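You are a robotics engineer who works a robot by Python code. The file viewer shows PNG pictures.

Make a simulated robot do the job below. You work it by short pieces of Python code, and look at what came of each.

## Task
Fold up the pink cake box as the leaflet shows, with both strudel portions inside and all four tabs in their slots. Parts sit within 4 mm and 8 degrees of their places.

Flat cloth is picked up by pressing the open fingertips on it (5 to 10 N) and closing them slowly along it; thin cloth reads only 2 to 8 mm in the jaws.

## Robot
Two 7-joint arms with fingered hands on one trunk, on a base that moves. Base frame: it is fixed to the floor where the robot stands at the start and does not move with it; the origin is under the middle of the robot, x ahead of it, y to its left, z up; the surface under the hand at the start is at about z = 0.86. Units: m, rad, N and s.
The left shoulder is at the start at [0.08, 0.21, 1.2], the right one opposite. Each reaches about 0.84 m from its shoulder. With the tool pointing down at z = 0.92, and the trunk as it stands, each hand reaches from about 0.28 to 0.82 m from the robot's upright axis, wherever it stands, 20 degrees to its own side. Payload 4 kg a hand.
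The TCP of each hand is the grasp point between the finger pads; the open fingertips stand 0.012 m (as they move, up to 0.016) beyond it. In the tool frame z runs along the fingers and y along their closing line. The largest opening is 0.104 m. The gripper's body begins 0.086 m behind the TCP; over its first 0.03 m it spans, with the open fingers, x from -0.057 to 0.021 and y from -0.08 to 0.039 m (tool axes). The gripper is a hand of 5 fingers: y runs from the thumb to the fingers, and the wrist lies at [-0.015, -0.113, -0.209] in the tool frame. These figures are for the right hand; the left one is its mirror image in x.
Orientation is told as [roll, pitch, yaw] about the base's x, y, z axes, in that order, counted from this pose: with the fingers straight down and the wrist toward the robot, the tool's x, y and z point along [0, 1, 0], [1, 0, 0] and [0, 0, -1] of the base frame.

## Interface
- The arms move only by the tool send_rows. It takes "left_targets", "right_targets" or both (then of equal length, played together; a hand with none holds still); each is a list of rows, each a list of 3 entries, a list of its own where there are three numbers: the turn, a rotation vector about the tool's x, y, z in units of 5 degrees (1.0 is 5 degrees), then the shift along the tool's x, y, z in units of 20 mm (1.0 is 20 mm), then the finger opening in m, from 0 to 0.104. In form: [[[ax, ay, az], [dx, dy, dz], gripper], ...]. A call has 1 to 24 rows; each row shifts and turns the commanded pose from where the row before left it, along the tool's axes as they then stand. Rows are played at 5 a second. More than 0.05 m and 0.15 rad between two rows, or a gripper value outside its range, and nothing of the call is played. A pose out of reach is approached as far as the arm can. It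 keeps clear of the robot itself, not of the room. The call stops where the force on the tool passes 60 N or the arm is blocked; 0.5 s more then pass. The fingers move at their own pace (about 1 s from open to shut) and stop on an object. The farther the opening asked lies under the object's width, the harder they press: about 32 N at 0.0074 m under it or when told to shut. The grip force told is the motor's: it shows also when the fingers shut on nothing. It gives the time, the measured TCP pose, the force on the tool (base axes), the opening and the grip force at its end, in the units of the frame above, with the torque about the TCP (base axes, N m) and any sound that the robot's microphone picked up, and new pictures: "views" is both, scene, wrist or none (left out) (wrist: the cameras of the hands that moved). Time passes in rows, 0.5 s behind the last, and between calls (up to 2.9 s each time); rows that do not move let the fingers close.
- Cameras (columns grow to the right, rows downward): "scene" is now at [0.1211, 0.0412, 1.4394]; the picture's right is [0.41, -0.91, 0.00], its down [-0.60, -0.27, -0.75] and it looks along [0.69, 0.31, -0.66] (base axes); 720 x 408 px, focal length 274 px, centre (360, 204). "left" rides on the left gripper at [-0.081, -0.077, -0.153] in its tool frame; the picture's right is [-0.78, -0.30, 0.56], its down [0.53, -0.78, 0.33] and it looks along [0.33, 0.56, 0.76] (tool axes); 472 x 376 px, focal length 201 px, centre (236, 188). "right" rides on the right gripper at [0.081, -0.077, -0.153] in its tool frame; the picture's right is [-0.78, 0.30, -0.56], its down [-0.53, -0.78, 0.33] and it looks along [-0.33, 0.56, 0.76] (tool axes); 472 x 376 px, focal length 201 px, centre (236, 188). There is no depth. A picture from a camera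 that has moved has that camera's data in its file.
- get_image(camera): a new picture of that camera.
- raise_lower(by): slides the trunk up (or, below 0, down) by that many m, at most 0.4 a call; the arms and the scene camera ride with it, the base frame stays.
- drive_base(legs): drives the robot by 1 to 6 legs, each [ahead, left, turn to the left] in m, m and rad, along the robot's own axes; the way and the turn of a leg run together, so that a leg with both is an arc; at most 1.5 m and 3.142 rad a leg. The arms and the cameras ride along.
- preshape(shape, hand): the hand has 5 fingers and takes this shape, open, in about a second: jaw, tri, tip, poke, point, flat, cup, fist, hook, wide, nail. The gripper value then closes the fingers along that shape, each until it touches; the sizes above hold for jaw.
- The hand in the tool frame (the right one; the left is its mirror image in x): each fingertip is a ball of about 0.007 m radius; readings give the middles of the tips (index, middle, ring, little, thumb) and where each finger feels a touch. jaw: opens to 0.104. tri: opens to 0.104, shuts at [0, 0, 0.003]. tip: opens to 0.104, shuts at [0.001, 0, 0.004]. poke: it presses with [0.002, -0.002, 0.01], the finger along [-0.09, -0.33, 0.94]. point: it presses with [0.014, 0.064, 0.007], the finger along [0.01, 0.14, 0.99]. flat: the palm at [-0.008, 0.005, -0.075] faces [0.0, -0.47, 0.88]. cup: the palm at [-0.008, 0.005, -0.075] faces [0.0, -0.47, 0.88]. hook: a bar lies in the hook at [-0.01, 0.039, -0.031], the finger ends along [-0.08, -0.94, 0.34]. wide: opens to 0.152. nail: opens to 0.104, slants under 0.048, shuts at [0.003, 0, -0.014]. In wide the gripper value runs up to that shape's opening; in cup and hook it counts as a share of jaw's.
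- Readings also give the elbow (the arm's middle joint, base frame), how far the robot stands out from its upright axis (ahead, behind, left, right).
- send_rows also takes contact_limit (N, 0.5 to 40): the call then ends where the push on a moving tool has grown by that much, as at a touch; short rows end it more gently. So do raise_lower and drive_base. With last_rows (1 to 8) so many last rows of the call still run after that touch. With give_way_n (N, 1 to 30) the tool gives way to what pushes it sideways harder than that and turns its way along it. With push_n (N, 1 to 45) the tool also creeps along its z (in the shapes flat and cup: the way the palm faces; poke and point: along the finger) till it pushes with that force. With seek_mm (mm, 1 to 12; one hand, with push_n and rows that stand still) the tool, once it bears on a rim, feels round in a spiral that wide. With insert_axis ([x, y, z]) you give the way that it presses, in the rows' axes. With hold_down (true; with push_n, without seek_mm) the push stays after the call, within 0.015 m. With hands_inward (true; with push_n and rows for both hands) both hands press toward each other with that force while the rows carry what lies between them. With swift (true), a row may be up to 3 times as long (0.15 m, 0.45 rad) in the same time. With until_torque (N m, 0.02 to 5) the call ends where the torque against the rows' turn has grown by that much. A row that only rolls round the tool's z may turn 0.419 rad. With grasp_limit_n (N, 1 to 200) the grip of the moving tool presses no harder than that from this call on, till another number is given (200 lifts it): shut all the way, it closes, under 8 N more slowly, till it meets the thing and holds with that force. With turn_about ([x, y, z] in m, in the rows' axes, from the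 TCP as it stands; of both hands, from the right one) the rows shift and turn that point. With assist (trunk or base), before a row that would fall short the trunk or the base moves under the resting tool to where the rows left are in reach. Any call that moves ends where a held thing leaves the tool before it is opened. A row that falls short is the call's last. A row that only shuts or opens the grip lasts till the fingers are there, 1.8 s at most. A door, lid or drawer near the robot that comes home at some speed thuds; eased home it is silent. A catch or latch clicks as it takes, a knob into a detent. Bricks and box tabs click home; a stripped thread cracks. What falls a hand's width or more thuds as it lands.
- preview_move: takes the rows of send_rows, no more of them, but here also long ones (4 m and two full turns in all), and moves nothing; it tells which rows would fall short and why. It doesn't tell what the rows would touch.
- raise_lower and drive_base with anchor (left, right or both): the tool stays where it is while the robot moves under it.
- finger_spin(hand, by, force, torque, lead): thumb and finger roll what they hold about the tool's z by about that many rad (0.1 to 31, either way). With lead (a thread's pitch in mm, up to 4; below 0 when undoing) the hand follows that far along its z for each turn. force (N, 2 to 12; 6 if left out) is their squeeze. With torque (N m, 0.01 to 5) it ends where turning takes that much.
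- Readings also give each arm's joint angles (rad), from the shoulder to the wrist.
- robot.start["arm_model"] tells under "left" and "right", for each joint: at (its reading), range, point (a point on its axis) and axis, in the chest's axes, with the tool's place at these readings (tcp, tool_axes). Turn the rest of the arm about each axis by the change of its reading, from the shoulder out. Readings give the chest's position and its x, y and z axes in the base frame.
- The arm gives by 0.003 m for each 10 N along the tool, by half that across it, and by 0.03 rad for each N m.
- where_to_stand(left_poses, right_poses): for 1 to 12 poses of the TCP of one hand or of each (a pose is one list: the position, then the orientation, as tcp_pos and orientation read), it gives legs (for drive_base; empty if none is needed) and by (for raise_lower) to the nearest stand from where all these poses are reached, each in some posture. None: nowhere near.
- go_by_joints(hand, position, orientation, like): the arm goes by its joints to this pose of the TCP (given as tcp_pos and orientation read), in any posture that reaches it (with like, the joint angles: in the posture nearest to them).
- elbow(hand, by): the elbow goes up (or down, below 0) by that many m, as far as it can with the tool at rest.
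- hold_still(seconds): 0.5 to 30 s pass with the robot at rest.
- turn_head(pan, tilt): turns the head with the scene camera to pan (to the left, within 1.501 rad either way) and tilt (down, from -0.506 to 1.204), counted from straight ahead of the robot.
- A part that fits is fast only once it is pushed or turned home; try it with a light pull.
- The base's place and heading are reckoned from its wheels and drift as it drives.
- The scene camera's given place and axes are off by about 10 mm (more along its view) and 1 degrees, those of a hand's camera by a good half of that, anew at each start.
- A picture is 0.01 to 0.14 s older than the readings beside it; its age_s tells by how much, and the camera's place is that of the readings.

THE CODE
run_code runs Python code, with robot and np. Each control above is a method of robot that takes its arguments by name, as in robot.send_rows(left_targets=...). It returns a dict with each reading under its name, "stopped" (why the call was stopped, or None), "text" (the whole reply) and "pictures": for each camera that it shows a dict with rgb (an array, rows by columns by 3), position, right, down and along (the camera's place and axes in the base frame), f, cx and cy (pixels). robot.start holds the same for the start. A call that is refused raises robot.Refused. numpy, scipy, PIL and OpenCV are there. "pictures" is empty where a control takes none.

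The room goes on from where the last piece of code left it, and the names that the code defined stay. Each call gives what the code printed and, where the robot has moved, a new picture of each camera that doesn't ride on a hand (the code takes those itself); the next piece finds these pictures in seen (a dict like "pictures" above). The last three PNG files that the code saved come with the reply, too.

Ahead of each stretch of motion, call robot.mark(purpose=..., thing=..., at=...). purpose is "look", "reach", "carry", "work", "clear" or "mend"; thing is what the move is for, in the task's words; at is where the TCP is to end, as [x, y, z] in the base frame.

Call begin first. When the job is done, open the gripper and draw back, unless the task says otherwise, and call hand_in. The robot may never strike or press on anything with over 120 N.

Request:
begin()

```text
The code runs in /workdir/runs/start0.
clock: 0.0
left_tcp_pos: [0.41, 0.3403, 1.0985]
left_orientation: [0.0, 0.002, 0.0]
left_wrist_force: [-0.1, 0.2, 0.0]
left_torque: [0.01, 0.01, -0.01]
left_width: 0.1038
left_gripper_force: 0.0
left_shape: jaw
left_fingertips: [[-0.0057, 0.0582, 0.0026], [0.0101, 0.0594, 0.0041], [0.028, 0.0595, 0.0006], [0.0431, 0.0567, -0.0192], [-0.0002, -0.0594, 0.0021]]
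left_joint angles: [1.147, 1.101, -0.6, 2.044, 1.07, -2.014, 0.307]
left_elbow: [0.1784, 0.4514, 1.05]
right_tcp_pos: [0.5822, -0.0138, 1.1572]
right_orientation: [-0.003, 0.001, 0.0]
right_wrist_force: [-0.5, 0.0, 0.8]
right_torque: [-0.02, 0.0, 0.0]
right_width: 0.1037
right_gripper_force: 0.0
right_shape: jaw
right_fingertips: [[0.0059, 0.0579, 0.0027], [-0.0113, 0.0589, 0.0032], [-0.0272, 0.0592, 0.0], [-0.043, 0.0568, -0.0187], [0.0, -0.0588, 0.0012]]
right_joint angles: [-0.485, 1.309, 0.079, 1.279, -0.365, -1.957, 0.194]
right_elbow: [0.3313, -0.0743, 1.1011]
trunk travel left (down, up): [-0.575, 0.265]
robot x, y, heading: [0.0046, 0.0003, -0.003]
stands out: [0.659, 0.27, 0.525, 0.296]
chest position: [0.0031, 0.0016, 1.1996]
chest axes: [[1.0, 0.0, -0.0026], [0.0, 1.0, -0.0014], [0.0026, 0.0014, 1.0]]
head pan, tilt: [0.421, 0.716]
at 0 s; pictures: scene
```

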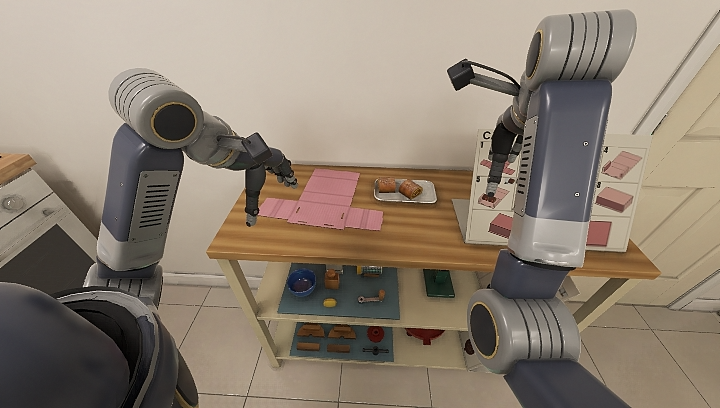

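```python
from PIL import Image
import os, json
print(os.getcwd())
print({k:(v if k not in('pictures','text') else None) for k,v in robot.start.items()})
def save(p,name,scale=1,crop=None):
    im=Image.fromarray(np.asarray(p['rgb']).astype('uint8'))
    if crop: im=im.crop(crop)
    if scale!=1: im=im.resize((int(im.width*scale),int(im.height*scale)),Image.LANCZOS)
    im.save(name); return name
P={}
for c in ['scene','left','right']:
    r=robot.get_image(camera=c)
    P[c]=r['pictures'][c]
    print(c,{k:v for k,v in P[c].items() if k!='rgb'})
save(P['scene'],'s.png',2.2);save(P['left'],'l.png',2.5);save(P['right'],'r.png',2.5)
```

```text
/workdir/runs/start0
{'stopped': None, 'text': None, 'clock': 0.0, 'left_tcp_pos': [0.41, 0.3403, 1.0985], 'left_orientation': [0.0, 0.002, 0.0], 'left_wrist_force': [-0.1, 0.2, 0.0], 'left_torque': [0.01, 0.01, -0.01], 'left_width': 0.1038, 'left_gripper_force': 0.0, 'left_shape': 'jaw', 'left_fingertips': [[-0.0057, 0.0582, 0.0026], [0.0101, 0.0594, 0.0041], [0.028, 0.0595, 0.0006], [0.0431, 0.0567, -0.0192], [-0.0002, -0.0594, 0.0021]], 'left_joint angles': [1.147, 1.101, -0.6, 2.044, 1.07, -2.014, 0.307], 'left_elbow': [0.1784, 0.4514, 1.05], 'right_tcp_pos': [0.5822, -0.0138, 1.1572], 'right_orientation': [-0.003, 0.001, 0.0], 'right_wrist_force': [-0.5, 0.0, 0.8], 'right_torque': [-0.02, 0.0, 0.0], 'right_width': 0.1037, 'right_gripper_force': 0.0, 'right_shape': 'jaw', 'right_fingertips': [[0.0059, 0.0579, 0.0027], [-0.0113, 0.0589, 0.0032], [-0.0272, 0.0592, 0.0], [-0.043, 0.0568, -0.0187], [0.0, -0.0588, 0.0012]], 'right_joint angles': [-0.485, 1.309, 0.079, 1.279, -0.365, -1.957, 0.194], 'right_elbow': [0.3313, -0.0743, 1.1011], 'trunk travel left (down, up)': [-0.575, 0.265], 'robot x, y, heading': [0.0046, 0.0003, -0.003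], 'stands out': [0.659, 0.27, 0.525, 0.296], 'chest position': [0.0031, 0.0016, 1.1996], 'chest axes': [[1.0, 0.0, -0.0026], [0.0, 1.0, -0.0014], [0.0026, 0.0014, 1.0]], 'head pan, tilt': [0.421, 0.716], 'pictures': None, 'arm_model': {'left': {'at': [1.1472, 1.10183, -0.60004, 2.04308, 1.06901, -2.01411, 0.30735], 'range': [[-1.8675, 1.8675], [-1.15192, 2.16421], [-2.56563, 2.56563], [0.03491, 2.56563], [-2.86234, 2.86234], [-2.00713, 2.00713], [-3.00197, 3.00197]], 'point': [[0.0767, 0.2082, 0.0706], [0.0768, 0.2083, 0.0006], [0.1099, 0.2815, -0.0399], [0.1739, 0.4503, -0.1491], [0.2021, 0.4084, -0.0651], [0.289, 0.3523, 0.1108], [0.3314, 0.3524, 0.055]], 'axis': [[-0.0026, -0.0014, 1.0], [0.9116, -0.411, 0.0018], [-0.3678, -0.8139, 0.4498], [0.6488, -0.5711, -0.5029], [-0.4259, 0.2751, -0.8619], [-0.2408, -0.9528, -0.185], [-0.6052, -0.0017, 0.7961]], 'slides': [False, False, False, False, False, False, False], 'tcp': [0.4034, 0.3377, -0.098], 'tool_axes': [[-0.0001, 1.0, 0.002], [1.0, 0.0, 0.0042], [0.0042, 0.002, -1.0]]}, 'right': {'at': [-0.48573, 1.30917, 0.07906, 1.27933, -0.36547, -1.95582, 0.19303], 'range': [[-1.8675, 1.8675], [-1.15192, 2.16421], [-2.56563, 2.56563], [0.03491, 2.56563], [-2.86234, 2.86234], [-2.00713, 2.00713], [-3.00197, 3.00197]], 'point': [[0.0767, -0.2118, 0.07], [0.0768, -0.2117, 0.0], [0.1538, -0.1711, -0.023], [0.3281, -0.0773, -0.096], [0.3609, -0.0687, -0.004], [0.4623, -0.0326, 0.1693], [0.5046, -0.0326, 0.1136]], 'axis': [[0.0026, 0.0014, -1.0], [0.4669, -0.8843, 0.0], [0.8549, 0.4514, -0.2557], [0.4476, -0.891, -0.0763], [0.4969, 0.1768, 0.8496], [0.1523, -0.9816, 0.1152], [0.6052, 0.0005, -0.7961]], 'slides': [False, False, False, False, False, False, False], 'tcp': [0.5766, -0.0175, -0.0394], 'tool_axes': [[0.0004, 1.0, 0.0009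], [1.0, -0.0004, 0.0043], [0.0043, 0.0009, -1.0]]}}}
scene {'position': array([0.1211, 0.0412, 1.4394]), 'right': array([ 4.087e-01, -9.127e-01,  2.000e-04]), 'down': array([-0.601 , -0.2694, -0.7524]), 'along': array([ 0.6868,  0.3074, -0.6587]), 'f': 274.2, 'cx': 360.0, 'cy': 204.0, 'age_s': 0.036}
left {'position': array([0.3344, 0.2595, 1.2511]), 'right': array([-0.295 , -0.777 , -0.5561]), 'down': array([-0.7787,  0.5327, -0.3313]), 'along': array([ 0.5536,  0.3354, -0.7622]), 'f': 200.7, 'cx': 236.0, 'cy': 188.0, 'age_s': 0.037}
right {'position': array([0.5071, 0.0672, 1.3094]), 'right': array([ 0.2955, -0.7743,  0.5595]), 'down': array([-0.7775, -0.5353, -0.3302]), 'along': array([ 0.5551, -0.3374, -0.7602]), 'f': 200.7, 'cx': 236.0, 'cy': 188.0, 'age_s': 0.029}
at 0 s; pictures: s.png, l.png, r.png
```

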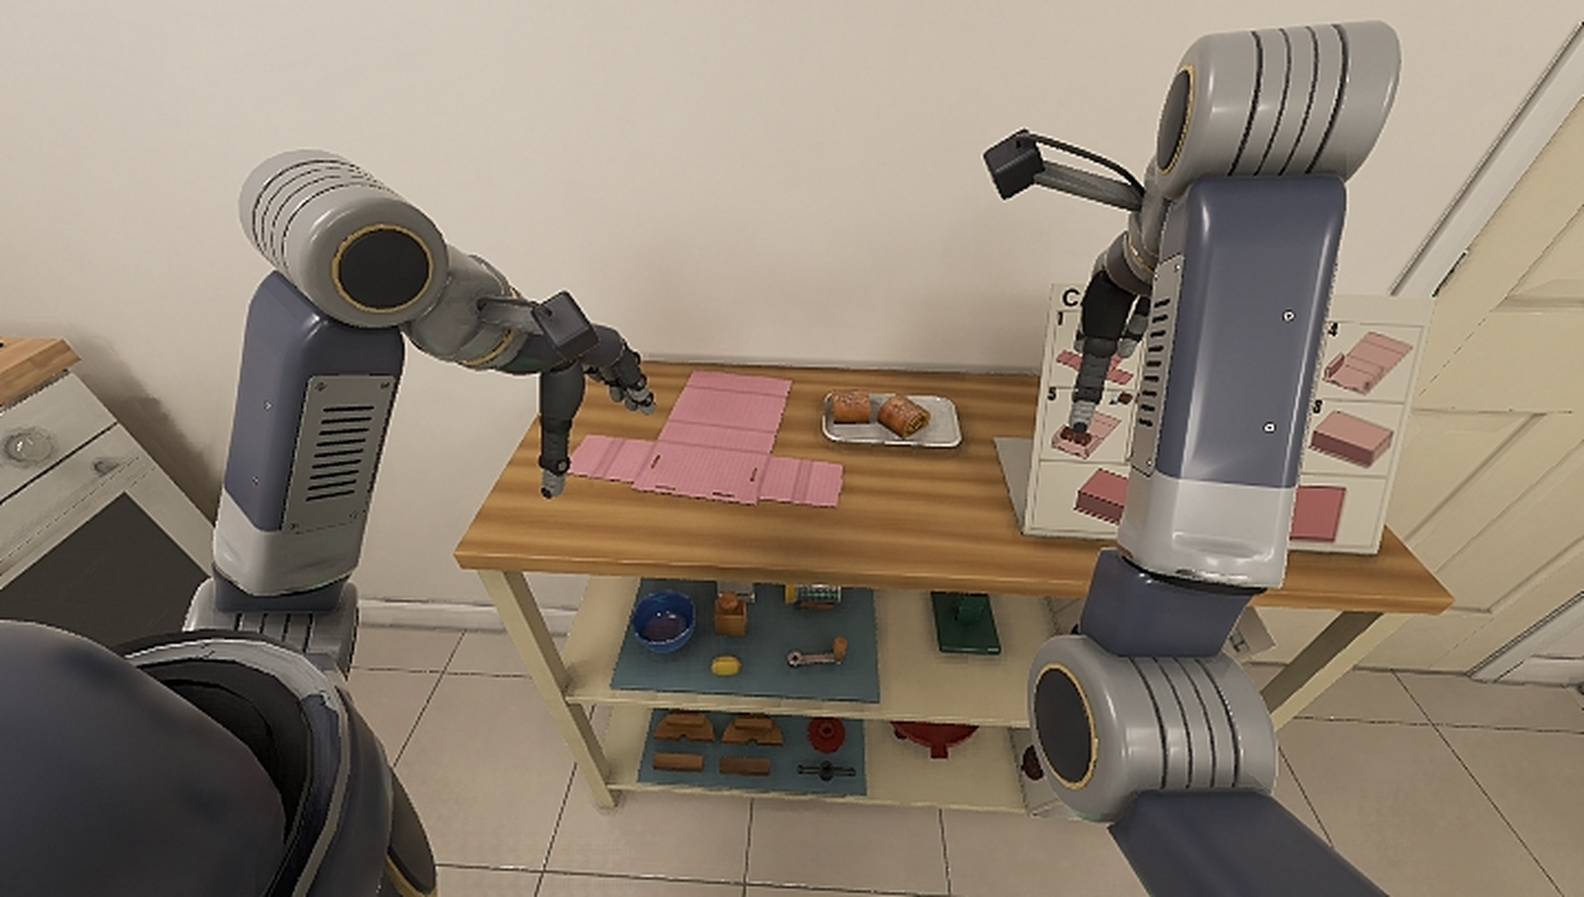

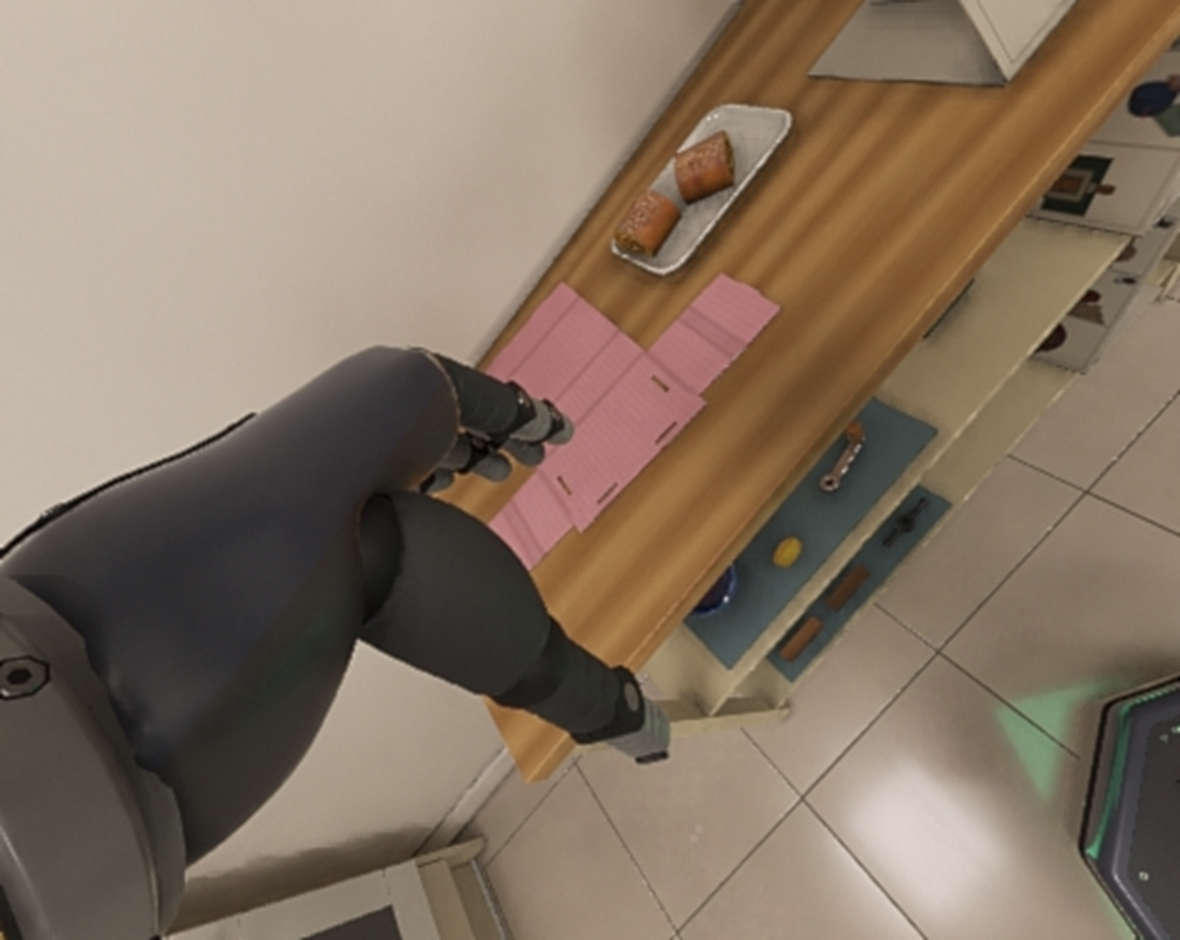

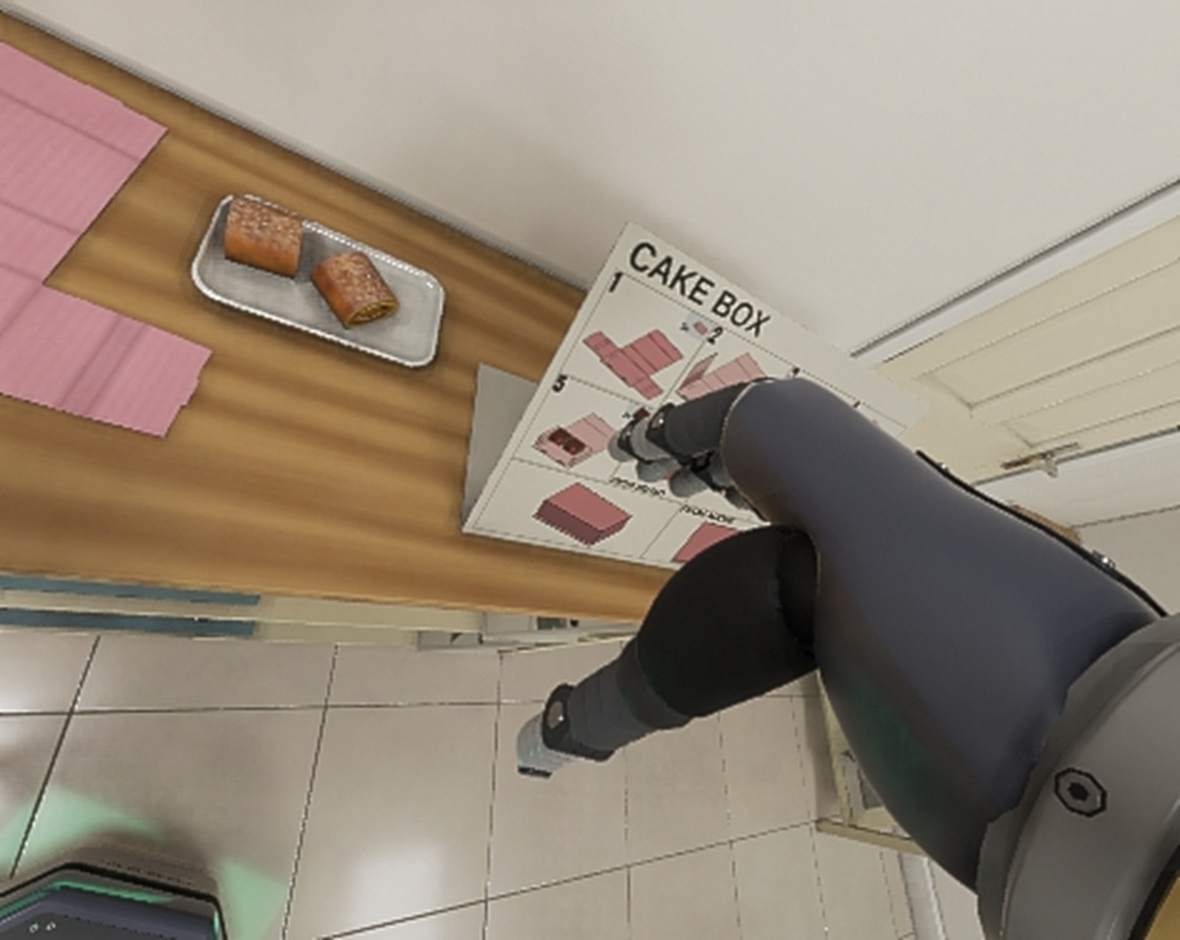

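```python
def ray(p,u,v):
    d=np.array(p['along'])+np.array(p['right'])*(u-p['cx'])/p['f']+np.array(p['down'])*(v-p['cy'])/p['f']
    return np.array(p['position']),d/np.linalg.norm(d)
def onz(p,u,v,z=0.86):
    o,d=ray(p,u,v); return o+d*(z-o[2])/d[2]
def proj(p,X):
    X=np.array(X,float)-np.array(p['position'])
    z=X@np.array(p['along'])
    return np.stack([p['cx']+p['f']*(X@np.array(p['right']))/z,p['cy']+p['f']*(X@np.array(p['down']))/z],-1)
import cv2
def ortho(p,x0,x1,y0,y1,z=0.86,res=0.001,name=None,grid=0.05):
    # top view: up = +x, left = +y
    xs=np.arange(x1,x0,-res); ys=np.arange(y1,y0,-res)
    X,Y=np.meshgrid(xs,ys,indexing='ij')
    uv=proj(p,np.stack([X,Y,np.full_like(X,z)],-1)).astype('float32')
    im=cv2.remap(np.asarray(p['rgb']).astype('uint8'),uv[...,0],uv[...,1],cv2.INTER_CUBIC)
    im=np.ascontiguousarray(im)
    if grid:
        for x in np.arange(np.ceil(x0/grid)*grid,x1,grid):
            r=int((x1-x)/res); cv2.line(im,(0,r),(12,r),(0,255,255),1); cv2.putText(im,'%.2f'%x,(14,r+4),0,0.4,(0,0,255),1)
        for y in np.arange(np.ceil(y0/grid)*grid,y1,grid):
            c=int((y1-y)/res); cv2.line(im,(c,0),(c,12),(0,255,255),1); cv2.putText(im,'%.2f'%y,(c-14,24),0,0.4,(0,0,255),1)
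    if name: Image.fromarray(im).save(name)
    return im
np.set_printoptions(precision=4,suppress=True)
ortho(P['scene'],0.2,1.1,-0.5,0.8,name='o1.png');ortho(P['left'],0.2,1.1,-0.5,0.8,name='o2.png');ortho(P['right'],0.2,1.1,-0.5,0.8,name='o3.png')
```

```text
at 0 s; pictures: o1.png, o2.png, o3.png
```

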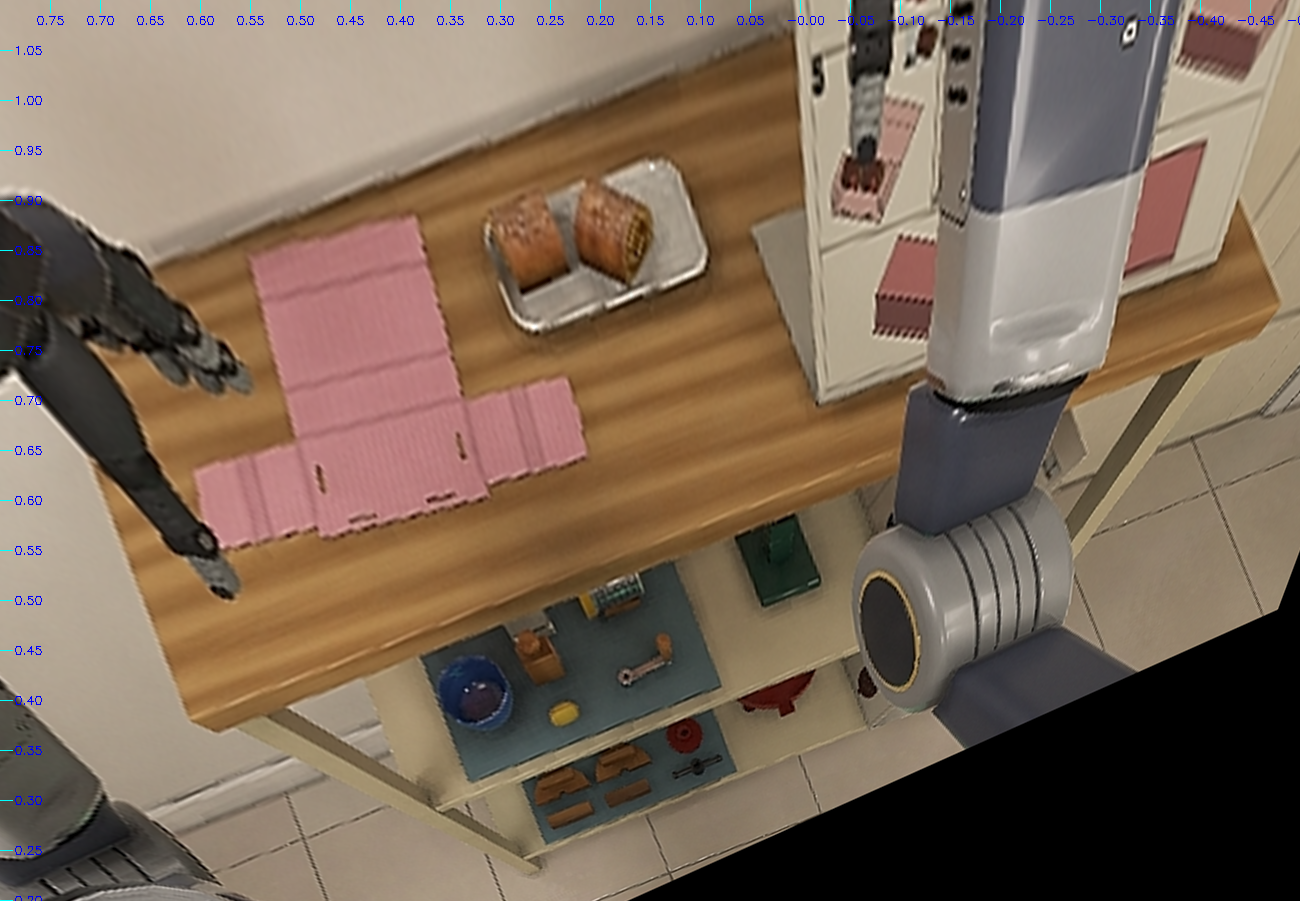

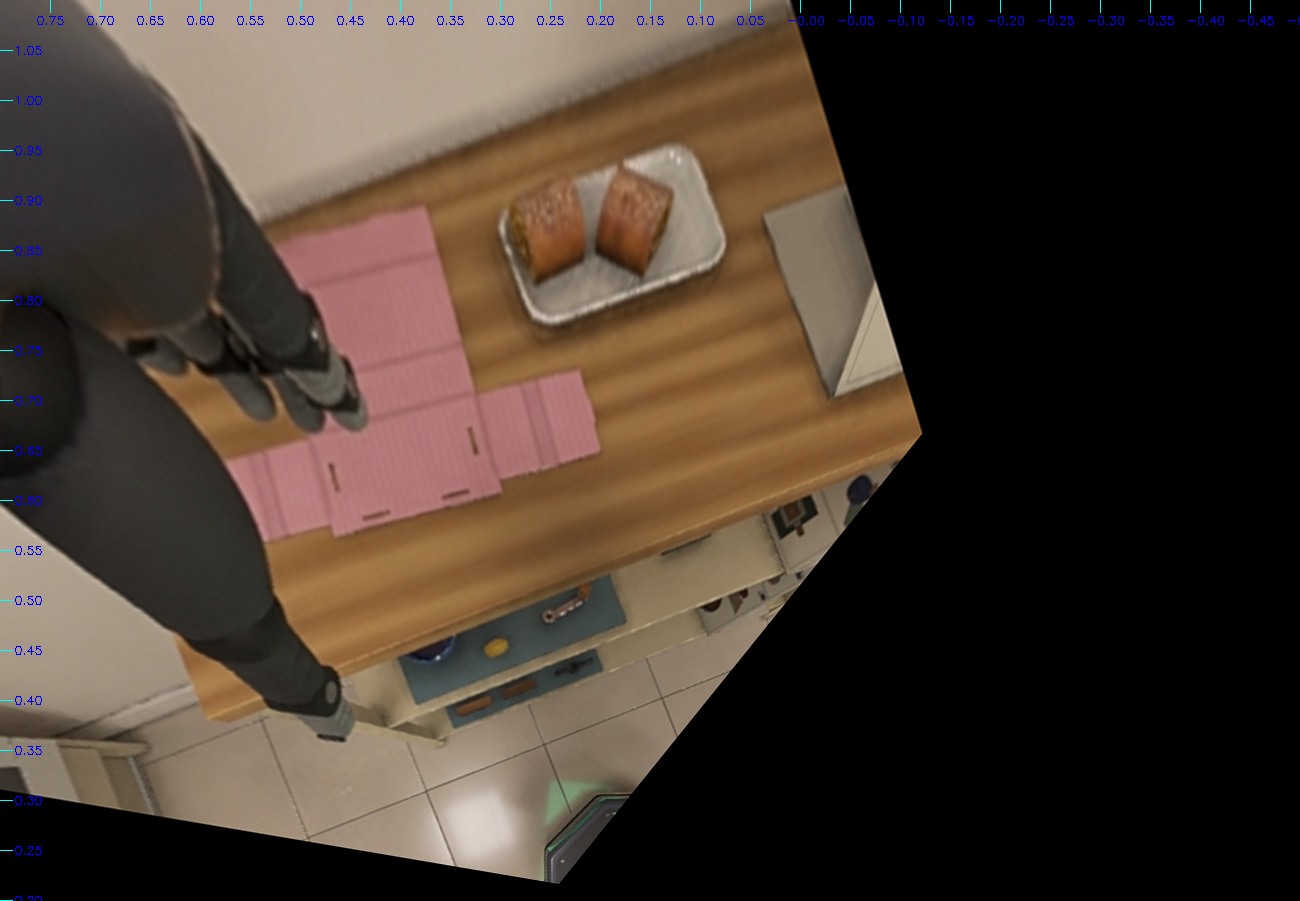

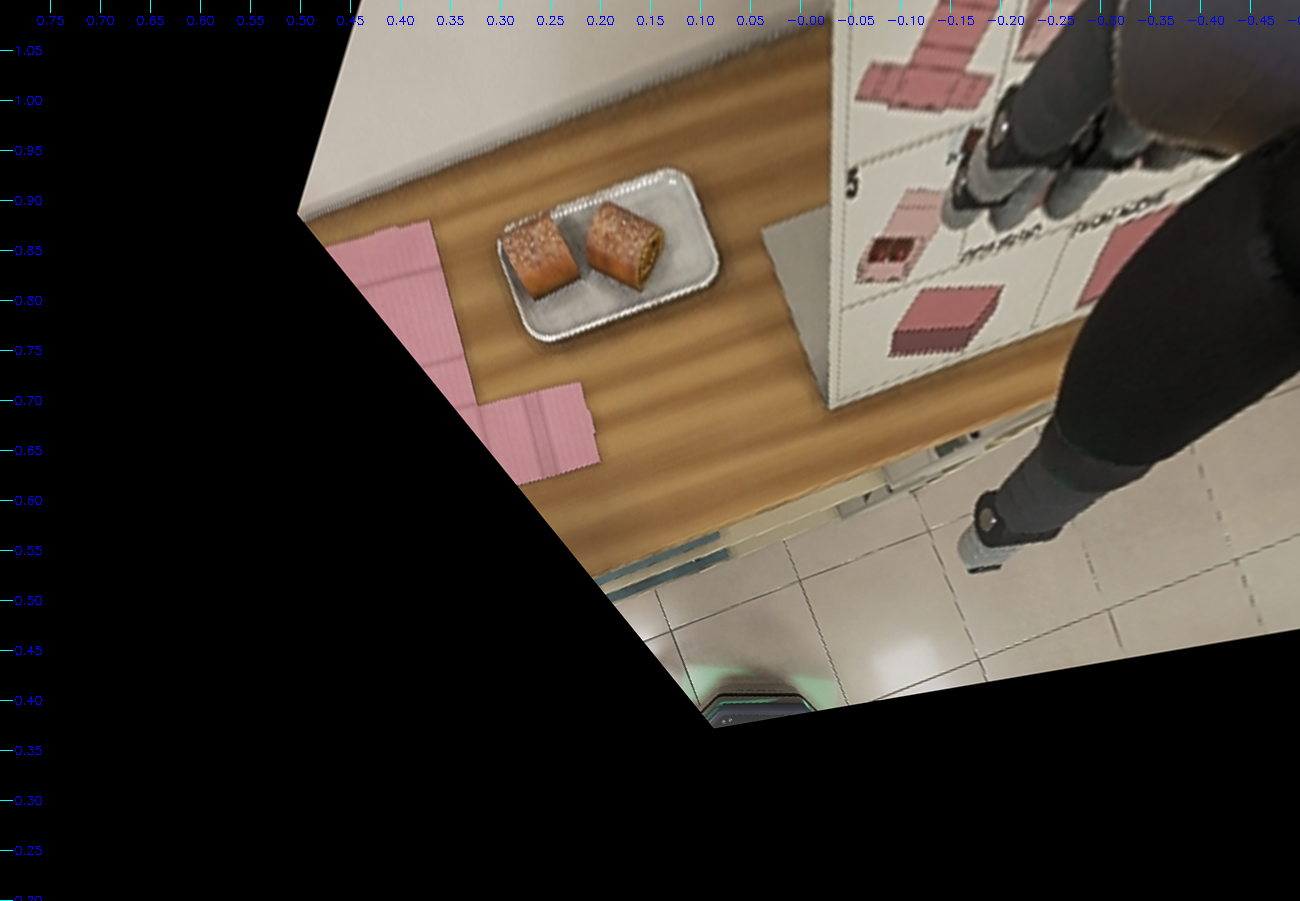

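```python
from scipy.spatial.transform import Rotation as Rot, Slerp
R0=np.array([[0,1,0],[1,0,0],[0,0,-1.]]).T
def o2R(o): return Rot.from_euler('xyz',o).as_matrix()@R0
def R2o(R): return Rot.from_matrix(R@R0.T).as_euler('xyz')
def tri(obs):
    A=np.zeros((3,3));b=np.zeros(3)
    for p,u,v in obs:
        o,d=ray(p,u,v);M=np.eye(3)-np.outer(d,d);A+=M;b+=M@o
    X=np.linalg.solve(A,b)
    return X,[np.round(proj(p,X)-[u,v],1) for p,u,v in obs]
S=robot.start
CAM={}
for h in ['left','right']:
    R=o2R(S[h+'_orientation']);t=np.array(S[h+'_tcp_pos']);p=P[h]
    CAM[h]=(R.T@(p['position']-t),R.T@np.stack([p['right'],p['down'],p['along']],1))
    print(h,CAM[h])
def campose(h,t,R):
    c,M=CAM[h];M=R@M
    return dict(position=t+R@c,right=M[:,0],down=M[:,1],along=M[:,2],f=200.7,cx=236,cy=188)
TL,e=tri([(P['scene'],1053/2.2,284/2.2),(P['right'],628/2.5,222/2.5)]);print(TL,e)
BL,e=tri([(P['scene'],1025/2.2,537/2.2),(P['right'],463/2.5,531/2.5),(P['left'],1008/2.5,84/2.5)]);print(BL,e)
BR=onz(P['scene'],1380/2.2,554/2.2);print(BR)
TR=TL+BR-BL
for t,o in [([0.55,-0.33,1.08],[0,-0.45,0.35]),([0.55,-0.33,1.08],[0,-0.55,0.3]),([0.56,-0.30,1.08],[0,-0.5,0.2]),([0.56,-0.34,1.05],[0,-0.5,0.3])]:
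    c=campose('right',np.array(t),o2R(o));print(t,o,c['position']);print(proj(c,np.array([TL,TR,BR,BL])).round())
```

```text
left (array([-0.0808, -0.0759, -0.1524]), array([[-0.777 ,  0.5327,  0.3354],
       [-0.2939, -0.778 ,  0.5551],
       [ 0.5567,  0.3329,  0.7611]]))
right (array([ 0.0805, -0.0753, -0.1524]), array([[-0.776 , -0.5343, -0.3351],
       [ 0.2949, -0.7772,  0.5559],
       [-0.5575,  0.3326,  0.7607]]))
[0.7813 0.031  1.1498] [array([ 0.7, -0.4]), array([-1.3,  0.1])]
[ 0.6881 -0.0251  0.868 ] [array([ 1.6, -0.7]), array([-1.6, -1. ]), array([1.5, 0.9])]
[ 0.8404 -0.4204  0.86  ]
[0.55, -0.33, 1.08] [0, -0.45, 0.35] [ 0.3965 -0.3003  1.1845]
[[150.  -5.]
 [306. 144.]
 [240. 240.]
 [ 76. 143.]]
[0.55, -0.33, 1.08] [0, -0.55, 0.3] [ 0.3888 -0.2955  1.1706]
[[131.   5.]
 [289. 148.]
 [230. 246.]
 [ 53. 155.]]
[0.56, -0.3, 1.08] [0, -0.5, 0.2] [ 0.4077 -0.2487  1.1776]
[[120. -16.]
 [292. 142.]
 [234. 241.]
 [ 45. 160.]]
[0.56, -0.34, 1.05] [0, -0.5, 0.3] [ 0.4033 -0.3042  1.1476]
[[133. -33.]
 [301. 132.]
 [237. 234.]
 [ 54. 133.]]
at 0 s; pictures: none, as the robot has not moved
```

```python
maskR=np.zeros((376,472),'uint8')
poly=np.array([(605,445),(640,410),(760,372),(820,378),(930,455),(1180,610),(1180,940),(975,940),(975,890),(870,820),(815,680),(690,725),(600,765),(520,780),(512,730),(560,680),(630,640),(660,575),(760,520),(690,500),(630,480)])/2.5
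cv2.fillPoly(maskR,[poly.astype('int32')],1)
dist=cv2.distanceTransform(1-np.pad(maskR,1,constant_values=1),cv2.DIST_L2,3)[1:-1,1:-1]
a=np.linspace(0.02,0.98,7);b=np.linspace(0.02,0.88,5)
G=np.array([BL+(BR-BL)*i+(TL-BL)*j for i in a for j in b])
eu=(BR-BL)/np.linalg.norm(BR-BL);ev=(TL-BL)/np.linalg.norm(TL-BL);n=np.cross(eu,ev);n/=np.linalg.norm(n);print(n)
handpts=np.array([[0.006,0.059,0.003],[-0.043,0.057,-0.019],[0,-0.06,0.002],[0,0.07,-0.04],[0.081,-0.077,-0.153]])
def score(x):
    t=x[:3];R=o2R(x[3:]);c=campose('right',t,R)
    if ((G-c['position'])@c['along']).min()<0.05: return -100
    uv=proj(c,G)
    ui=np.clip(uv[:,0],0,471).astype(int);vi=np.clip(uv[:,1],0,375).astype(int)
    pen=np.maximum(0,6-dist[vi,ui]).sum()*0.02+np.abs(uv-np.stack([np.clip(uv[:,0],0,471),np.clip(uv[:,1],0,375)],1)).sum()*0.02
    J=np.stack([proj(c,G+eu*0.001)-uv,proj(c,G+ev*0.001)-uv],-1)
    s=np.linalg.svd(J,compute_uv=False)[:,1]
    H=t+handpts@R.T
    pen+=np.maximum(0,0.07-((H-BL)@n)).sum()*30+np.maximum(0,0.94-H[:,2]).sum()*30
    return s.min()+0.3*s.mean()-pen-0.05*np.sum(x[3:]**2)
from scipy.optimize import differential_evolution
res=differential_evolution(lambda x:-score(x),[(0.45,0.8),(-0.5,0.0),(0.93,1.25),(-0.7,0.7),(-1.0,0.3),(-0.6,1.0)],seed=1,maxiter=120,popsize=15,tol=1e-4)
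print(res.x,-res.fun);c=campose('right',res.x[:3],o2R(res.x[3:]));print(c['position'],proj(c,np.array([TL,TR,BR,BL])).round())
```

```text
[-0.8698 -0.3421  0.3556]
[ 0.7746 -0.3741  1.1399 -0.3012 -0.4123  0.9989] 0.7055020007674195
[ 0.6083 -0.4069  1.2212] [[158. -10.]
 [280. 220.]
 [123. 321.]
 [  0.  89.]]
at 0 s; pictures: none, as the robot has not moved
```

```python
class St: pass
st=St(); st.r=robot.start; st.cmd={}; st.grip={'left':0.104,'right':0.104}
def meas(h,r=None):
    r=r or st.r
    return np.array(r[h+'_tcp_pos'],float),o2R(r[h+'_orientation'])
def sync(h=None):
    for k in ([h] if h else ['left','right']): st.cmd[k]=meas(k)
sync()
def rows_from(p0,R_0,poses,grips):
    rows=[];p,R=p0,R_0
    for (q,Q),g in zip(poses,grips):
        d=R.T@(q-p)/0.02; w=Rot.from_matrix(R.T@Q).as_rotvec()/np.radians(5)
        rows.append([[float(x) for x in w],[float(x) for x in d],float(g)]);p,R=q,Q
    return rows
def interp(p0,Ra,p1,Rb,s):
    w=Rot.from_matrix(Ra.T@Rb).as_rotvec()
    return p0+(p1-p0)*s,Ra@Rot.from_rotvec(w*s).as_matrix()
def ease(n):
    # trapezoid speed profile
    if n<=3: return np.arange(1,n+1)/n
    v=np.minimum(1,np.minimum(np.arange(1,n+1),np.arange(n,0,-1))/2.2)
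    return np.cumsum(v)/v.sum()
def path(h,wps,step=0.035,astep=0.12,n=None,start=None,eased=True):
    # wps: list of (p,R,grip or None)
    p,R=start if start is not None else st.cmd[h][:2]
    g=st.grip[h];K=[(p,R,g)]
    for w in wps:
        K.append((np.array(w[0],float),w[1] if w[1] is not None else K[-1][1],w[2] if len(w)>2 and w[2] is not None else K[-1][2]))
    L=[max(np.linalg.norm(b[0]-a[0])/step,np.linalg.norm(Rot.from_matrix(a[1].T@b[1]).as_rotvec())/astep,1e-6) for a,b in zip(K,K[1:])]
    C=np.concatenate([[0],np.cumsum(L)])
    if n is None: n=int(np.ceil(C[-1]+(1.3 if eased and C[-1]>3 else 0)))
    n=max(n,1)
    poses=[];gs=[]
    for s in (ease(n) if eased else np.arange(1,n+1)/n)*C[-1]:
        i=min(np.searchsorted(C,s-1e-9)-1,len(L)-1);i=max(i,0);f=(s-C[i])/L[i]
        poses.append(interp(K[i][0],K[i][1],K[i+1][0],K[i+1][1],f));gs.append(K[i][2]+(K[i+1][2]-K[i][2])*f)
    return poses,gs
def brief(r,hs=('left','right')):
    print('t',r.get('clock'),'stopped:',r.get('stopped'))
    for h in hs:
        print(' ',h,'p',r[h+'_tcp_pos'],'o',r[h+'_orientation'],'F',r[h+'_wrist_force'],'T',r[h+'_torque'],'w',r[h+'_width'],'gf',r[h+'_gripper_force'])
    known=set(robot.start.keys())
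    for k,v in r.items():
        if k not in known: print('  ',k,':',v)
def play(left=None,right=None,preview=False,quiet=False,**kw):
    D={h:v for h,v in (('left',left),('right',right)) if v is not None}
    n=max(len(v[0]) for v in D.values())
    D={h:(list(v[0])+[v[0][-1]]*(n-len(v[0])),list(v[1])+[v[1][-1]]*(n-len(v[1]))) for h,v in D.items()}
    if preview:
        r=robot.preview_move(**{h+'_targets':rows_from(*st.cmd[h],v[0],v[1]) for h,v in D.items()});print(r['text']);return r
    for i in range(0,n,24):
        a={h+'_targets':rows_from(*st.cmd[h],v[0][i:i+24],v[1][i:i+24]) for h,v in D.items()}
        r=robot.send_rows(**a,**kw);st.r=r
        for h,v in D.items():
            st.cmd[h]=v[0][i:i+24][-1];st.grip[h]=v[1][i:i+24][-1]
        if r['stopped']:
            for h in D: sync(h)
            break
    if not quiet: brief(r,tuple(D))
    return r
def pic(c):
    return robot.get_image(camera=c)['pictures'][c]
t=np.array([0.67,-0.34,1.12]);o=[-0.2,-0.4,0.75]
c=campose('right',t,o2R(o));print(c['position'],proj(c,np.array([TL,TR,BR,BL])).round(),score(np.r_[t,o]))
pp=path('right',[([0.60,-0.17,1.15],o2R([-0.1,-0.2,0.35])),(t,o2R(o))]);print(len(pp[0]))
for q,Q in pp[0]: print(((q+handpts@Q.T-BL)@n).min().round(3),end=' ')
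play(right=pp,preview=True);
```

```text
[ 0.5069 -0.3427  1.2135] [[174.   7.]
 [307. 203.]
 [197. 294.]
 [ 50. 127.]] 0.2663112519766136
12
0.14 0.146 0.154 0.162 0.17 0.174 0.173 0.173 0.173 0.173 0.173 0.173 every row is in reach
right fingertips at the last pose, as now bent (base frame): [[0.706, -0.3, 1.139], [0.717, -0.313, 1.142], [0.726, -0.326, 1.148], [0.726, -0.341, 1.168], [0.63, -0.378, 1.095]]
at 0 s; pictures: scene
```

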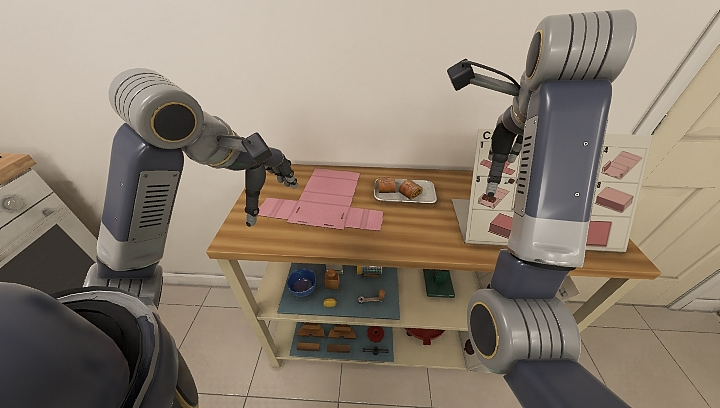

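```python
t=np.array([0.73,-0.36,1.14]);o=[-0.25,-0.38,0.9]
c=campose('right',t,o2R(o));print(c['position'],proj(c,np.array([TL,TR,BR,BL])).round(),score(np.r_[t,o]))
pp=path('right',[(t,o2R(o))],step=0.04)
print([((q+handpts@Q.T-BL)@n).min().round(3) for q,Q in pp[0]])
pv=play(right=pp,preview=True)
if 'every row is in reach' in pv['text']:
    robot.mark(purpose='look',thing='leaflet',at=t.tolist())
    play(right=pp)
    def leaf(p,name,res=0.0003):
        W=np.linalg.norm(BR-BL);H=np.linalg.norm(TL-BL)
        U,V=np.meshgrid(np.arange(-0.02,W+0.03,res),np.arange(H+0.02,-0.02,-res))
        uv=proj(p,BL+U[...,None]*eu+V[...,None]*ev).astype('float32')
        im=cv2.remap(np.asarray(p['rgb']).astype('uint8'),uv[...,0],uv[...,1],cv2.INTER_LANCZOS4)
        Image.fromarray(im).save(name);return im
    def avgpic(c,k=4):
        ps=[pic(c) for _ in range(k)];p=dict(ps[-1]);p['rgb']=np.mean([np.asarray(q['rgb'],float) for q in ps],0).round().astype('uint8');return p
    LR=avgpic('right');LS=avgpic('scene')
    save(LR,'r.png',2.5);leaf(LR,'lf1.png');leaf(LS,'lf2.png')
```

```text
[ 0.5665 -0.3799  1.2307] [[166.   1.]
 [292. 217.]
 [159. 308.]
 [ 28. 109.]] 0.40192854647380916
[np.float64(0.136), np.float64(0.134), np.float64(0.133), np.float64(0.132), np.float64(0.132), np.float64(0.132), np.float64(0.133), np.float64(0.134), np.float64(0.135), np.float64(0.137), np.float64(0.138)]
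every row is in reach
right fingertips at the last pose, as now bent (base frame): [[0.76, -0.315, 1.158], [0.772, -0.326, 1.161], [0.783, -0.338, 1.169], [0.784, -0.352, 1.189], [0.696, -0.404, 1.117]]
t 2.9 stopped: None
  right p [0.7302, -0.3615, 1.1396] o [-0.251, -0.381, 0.903] F [-0.3, 0.9, -0.5] T [-0.01, -0.01, -0.03] w 0.1038 gf 0.2
   right joints allow a turn about the tool's z of : [2.618, -0.175]
at 3 s; pictures: scene, r.png, lf1.png, lf2.png
```

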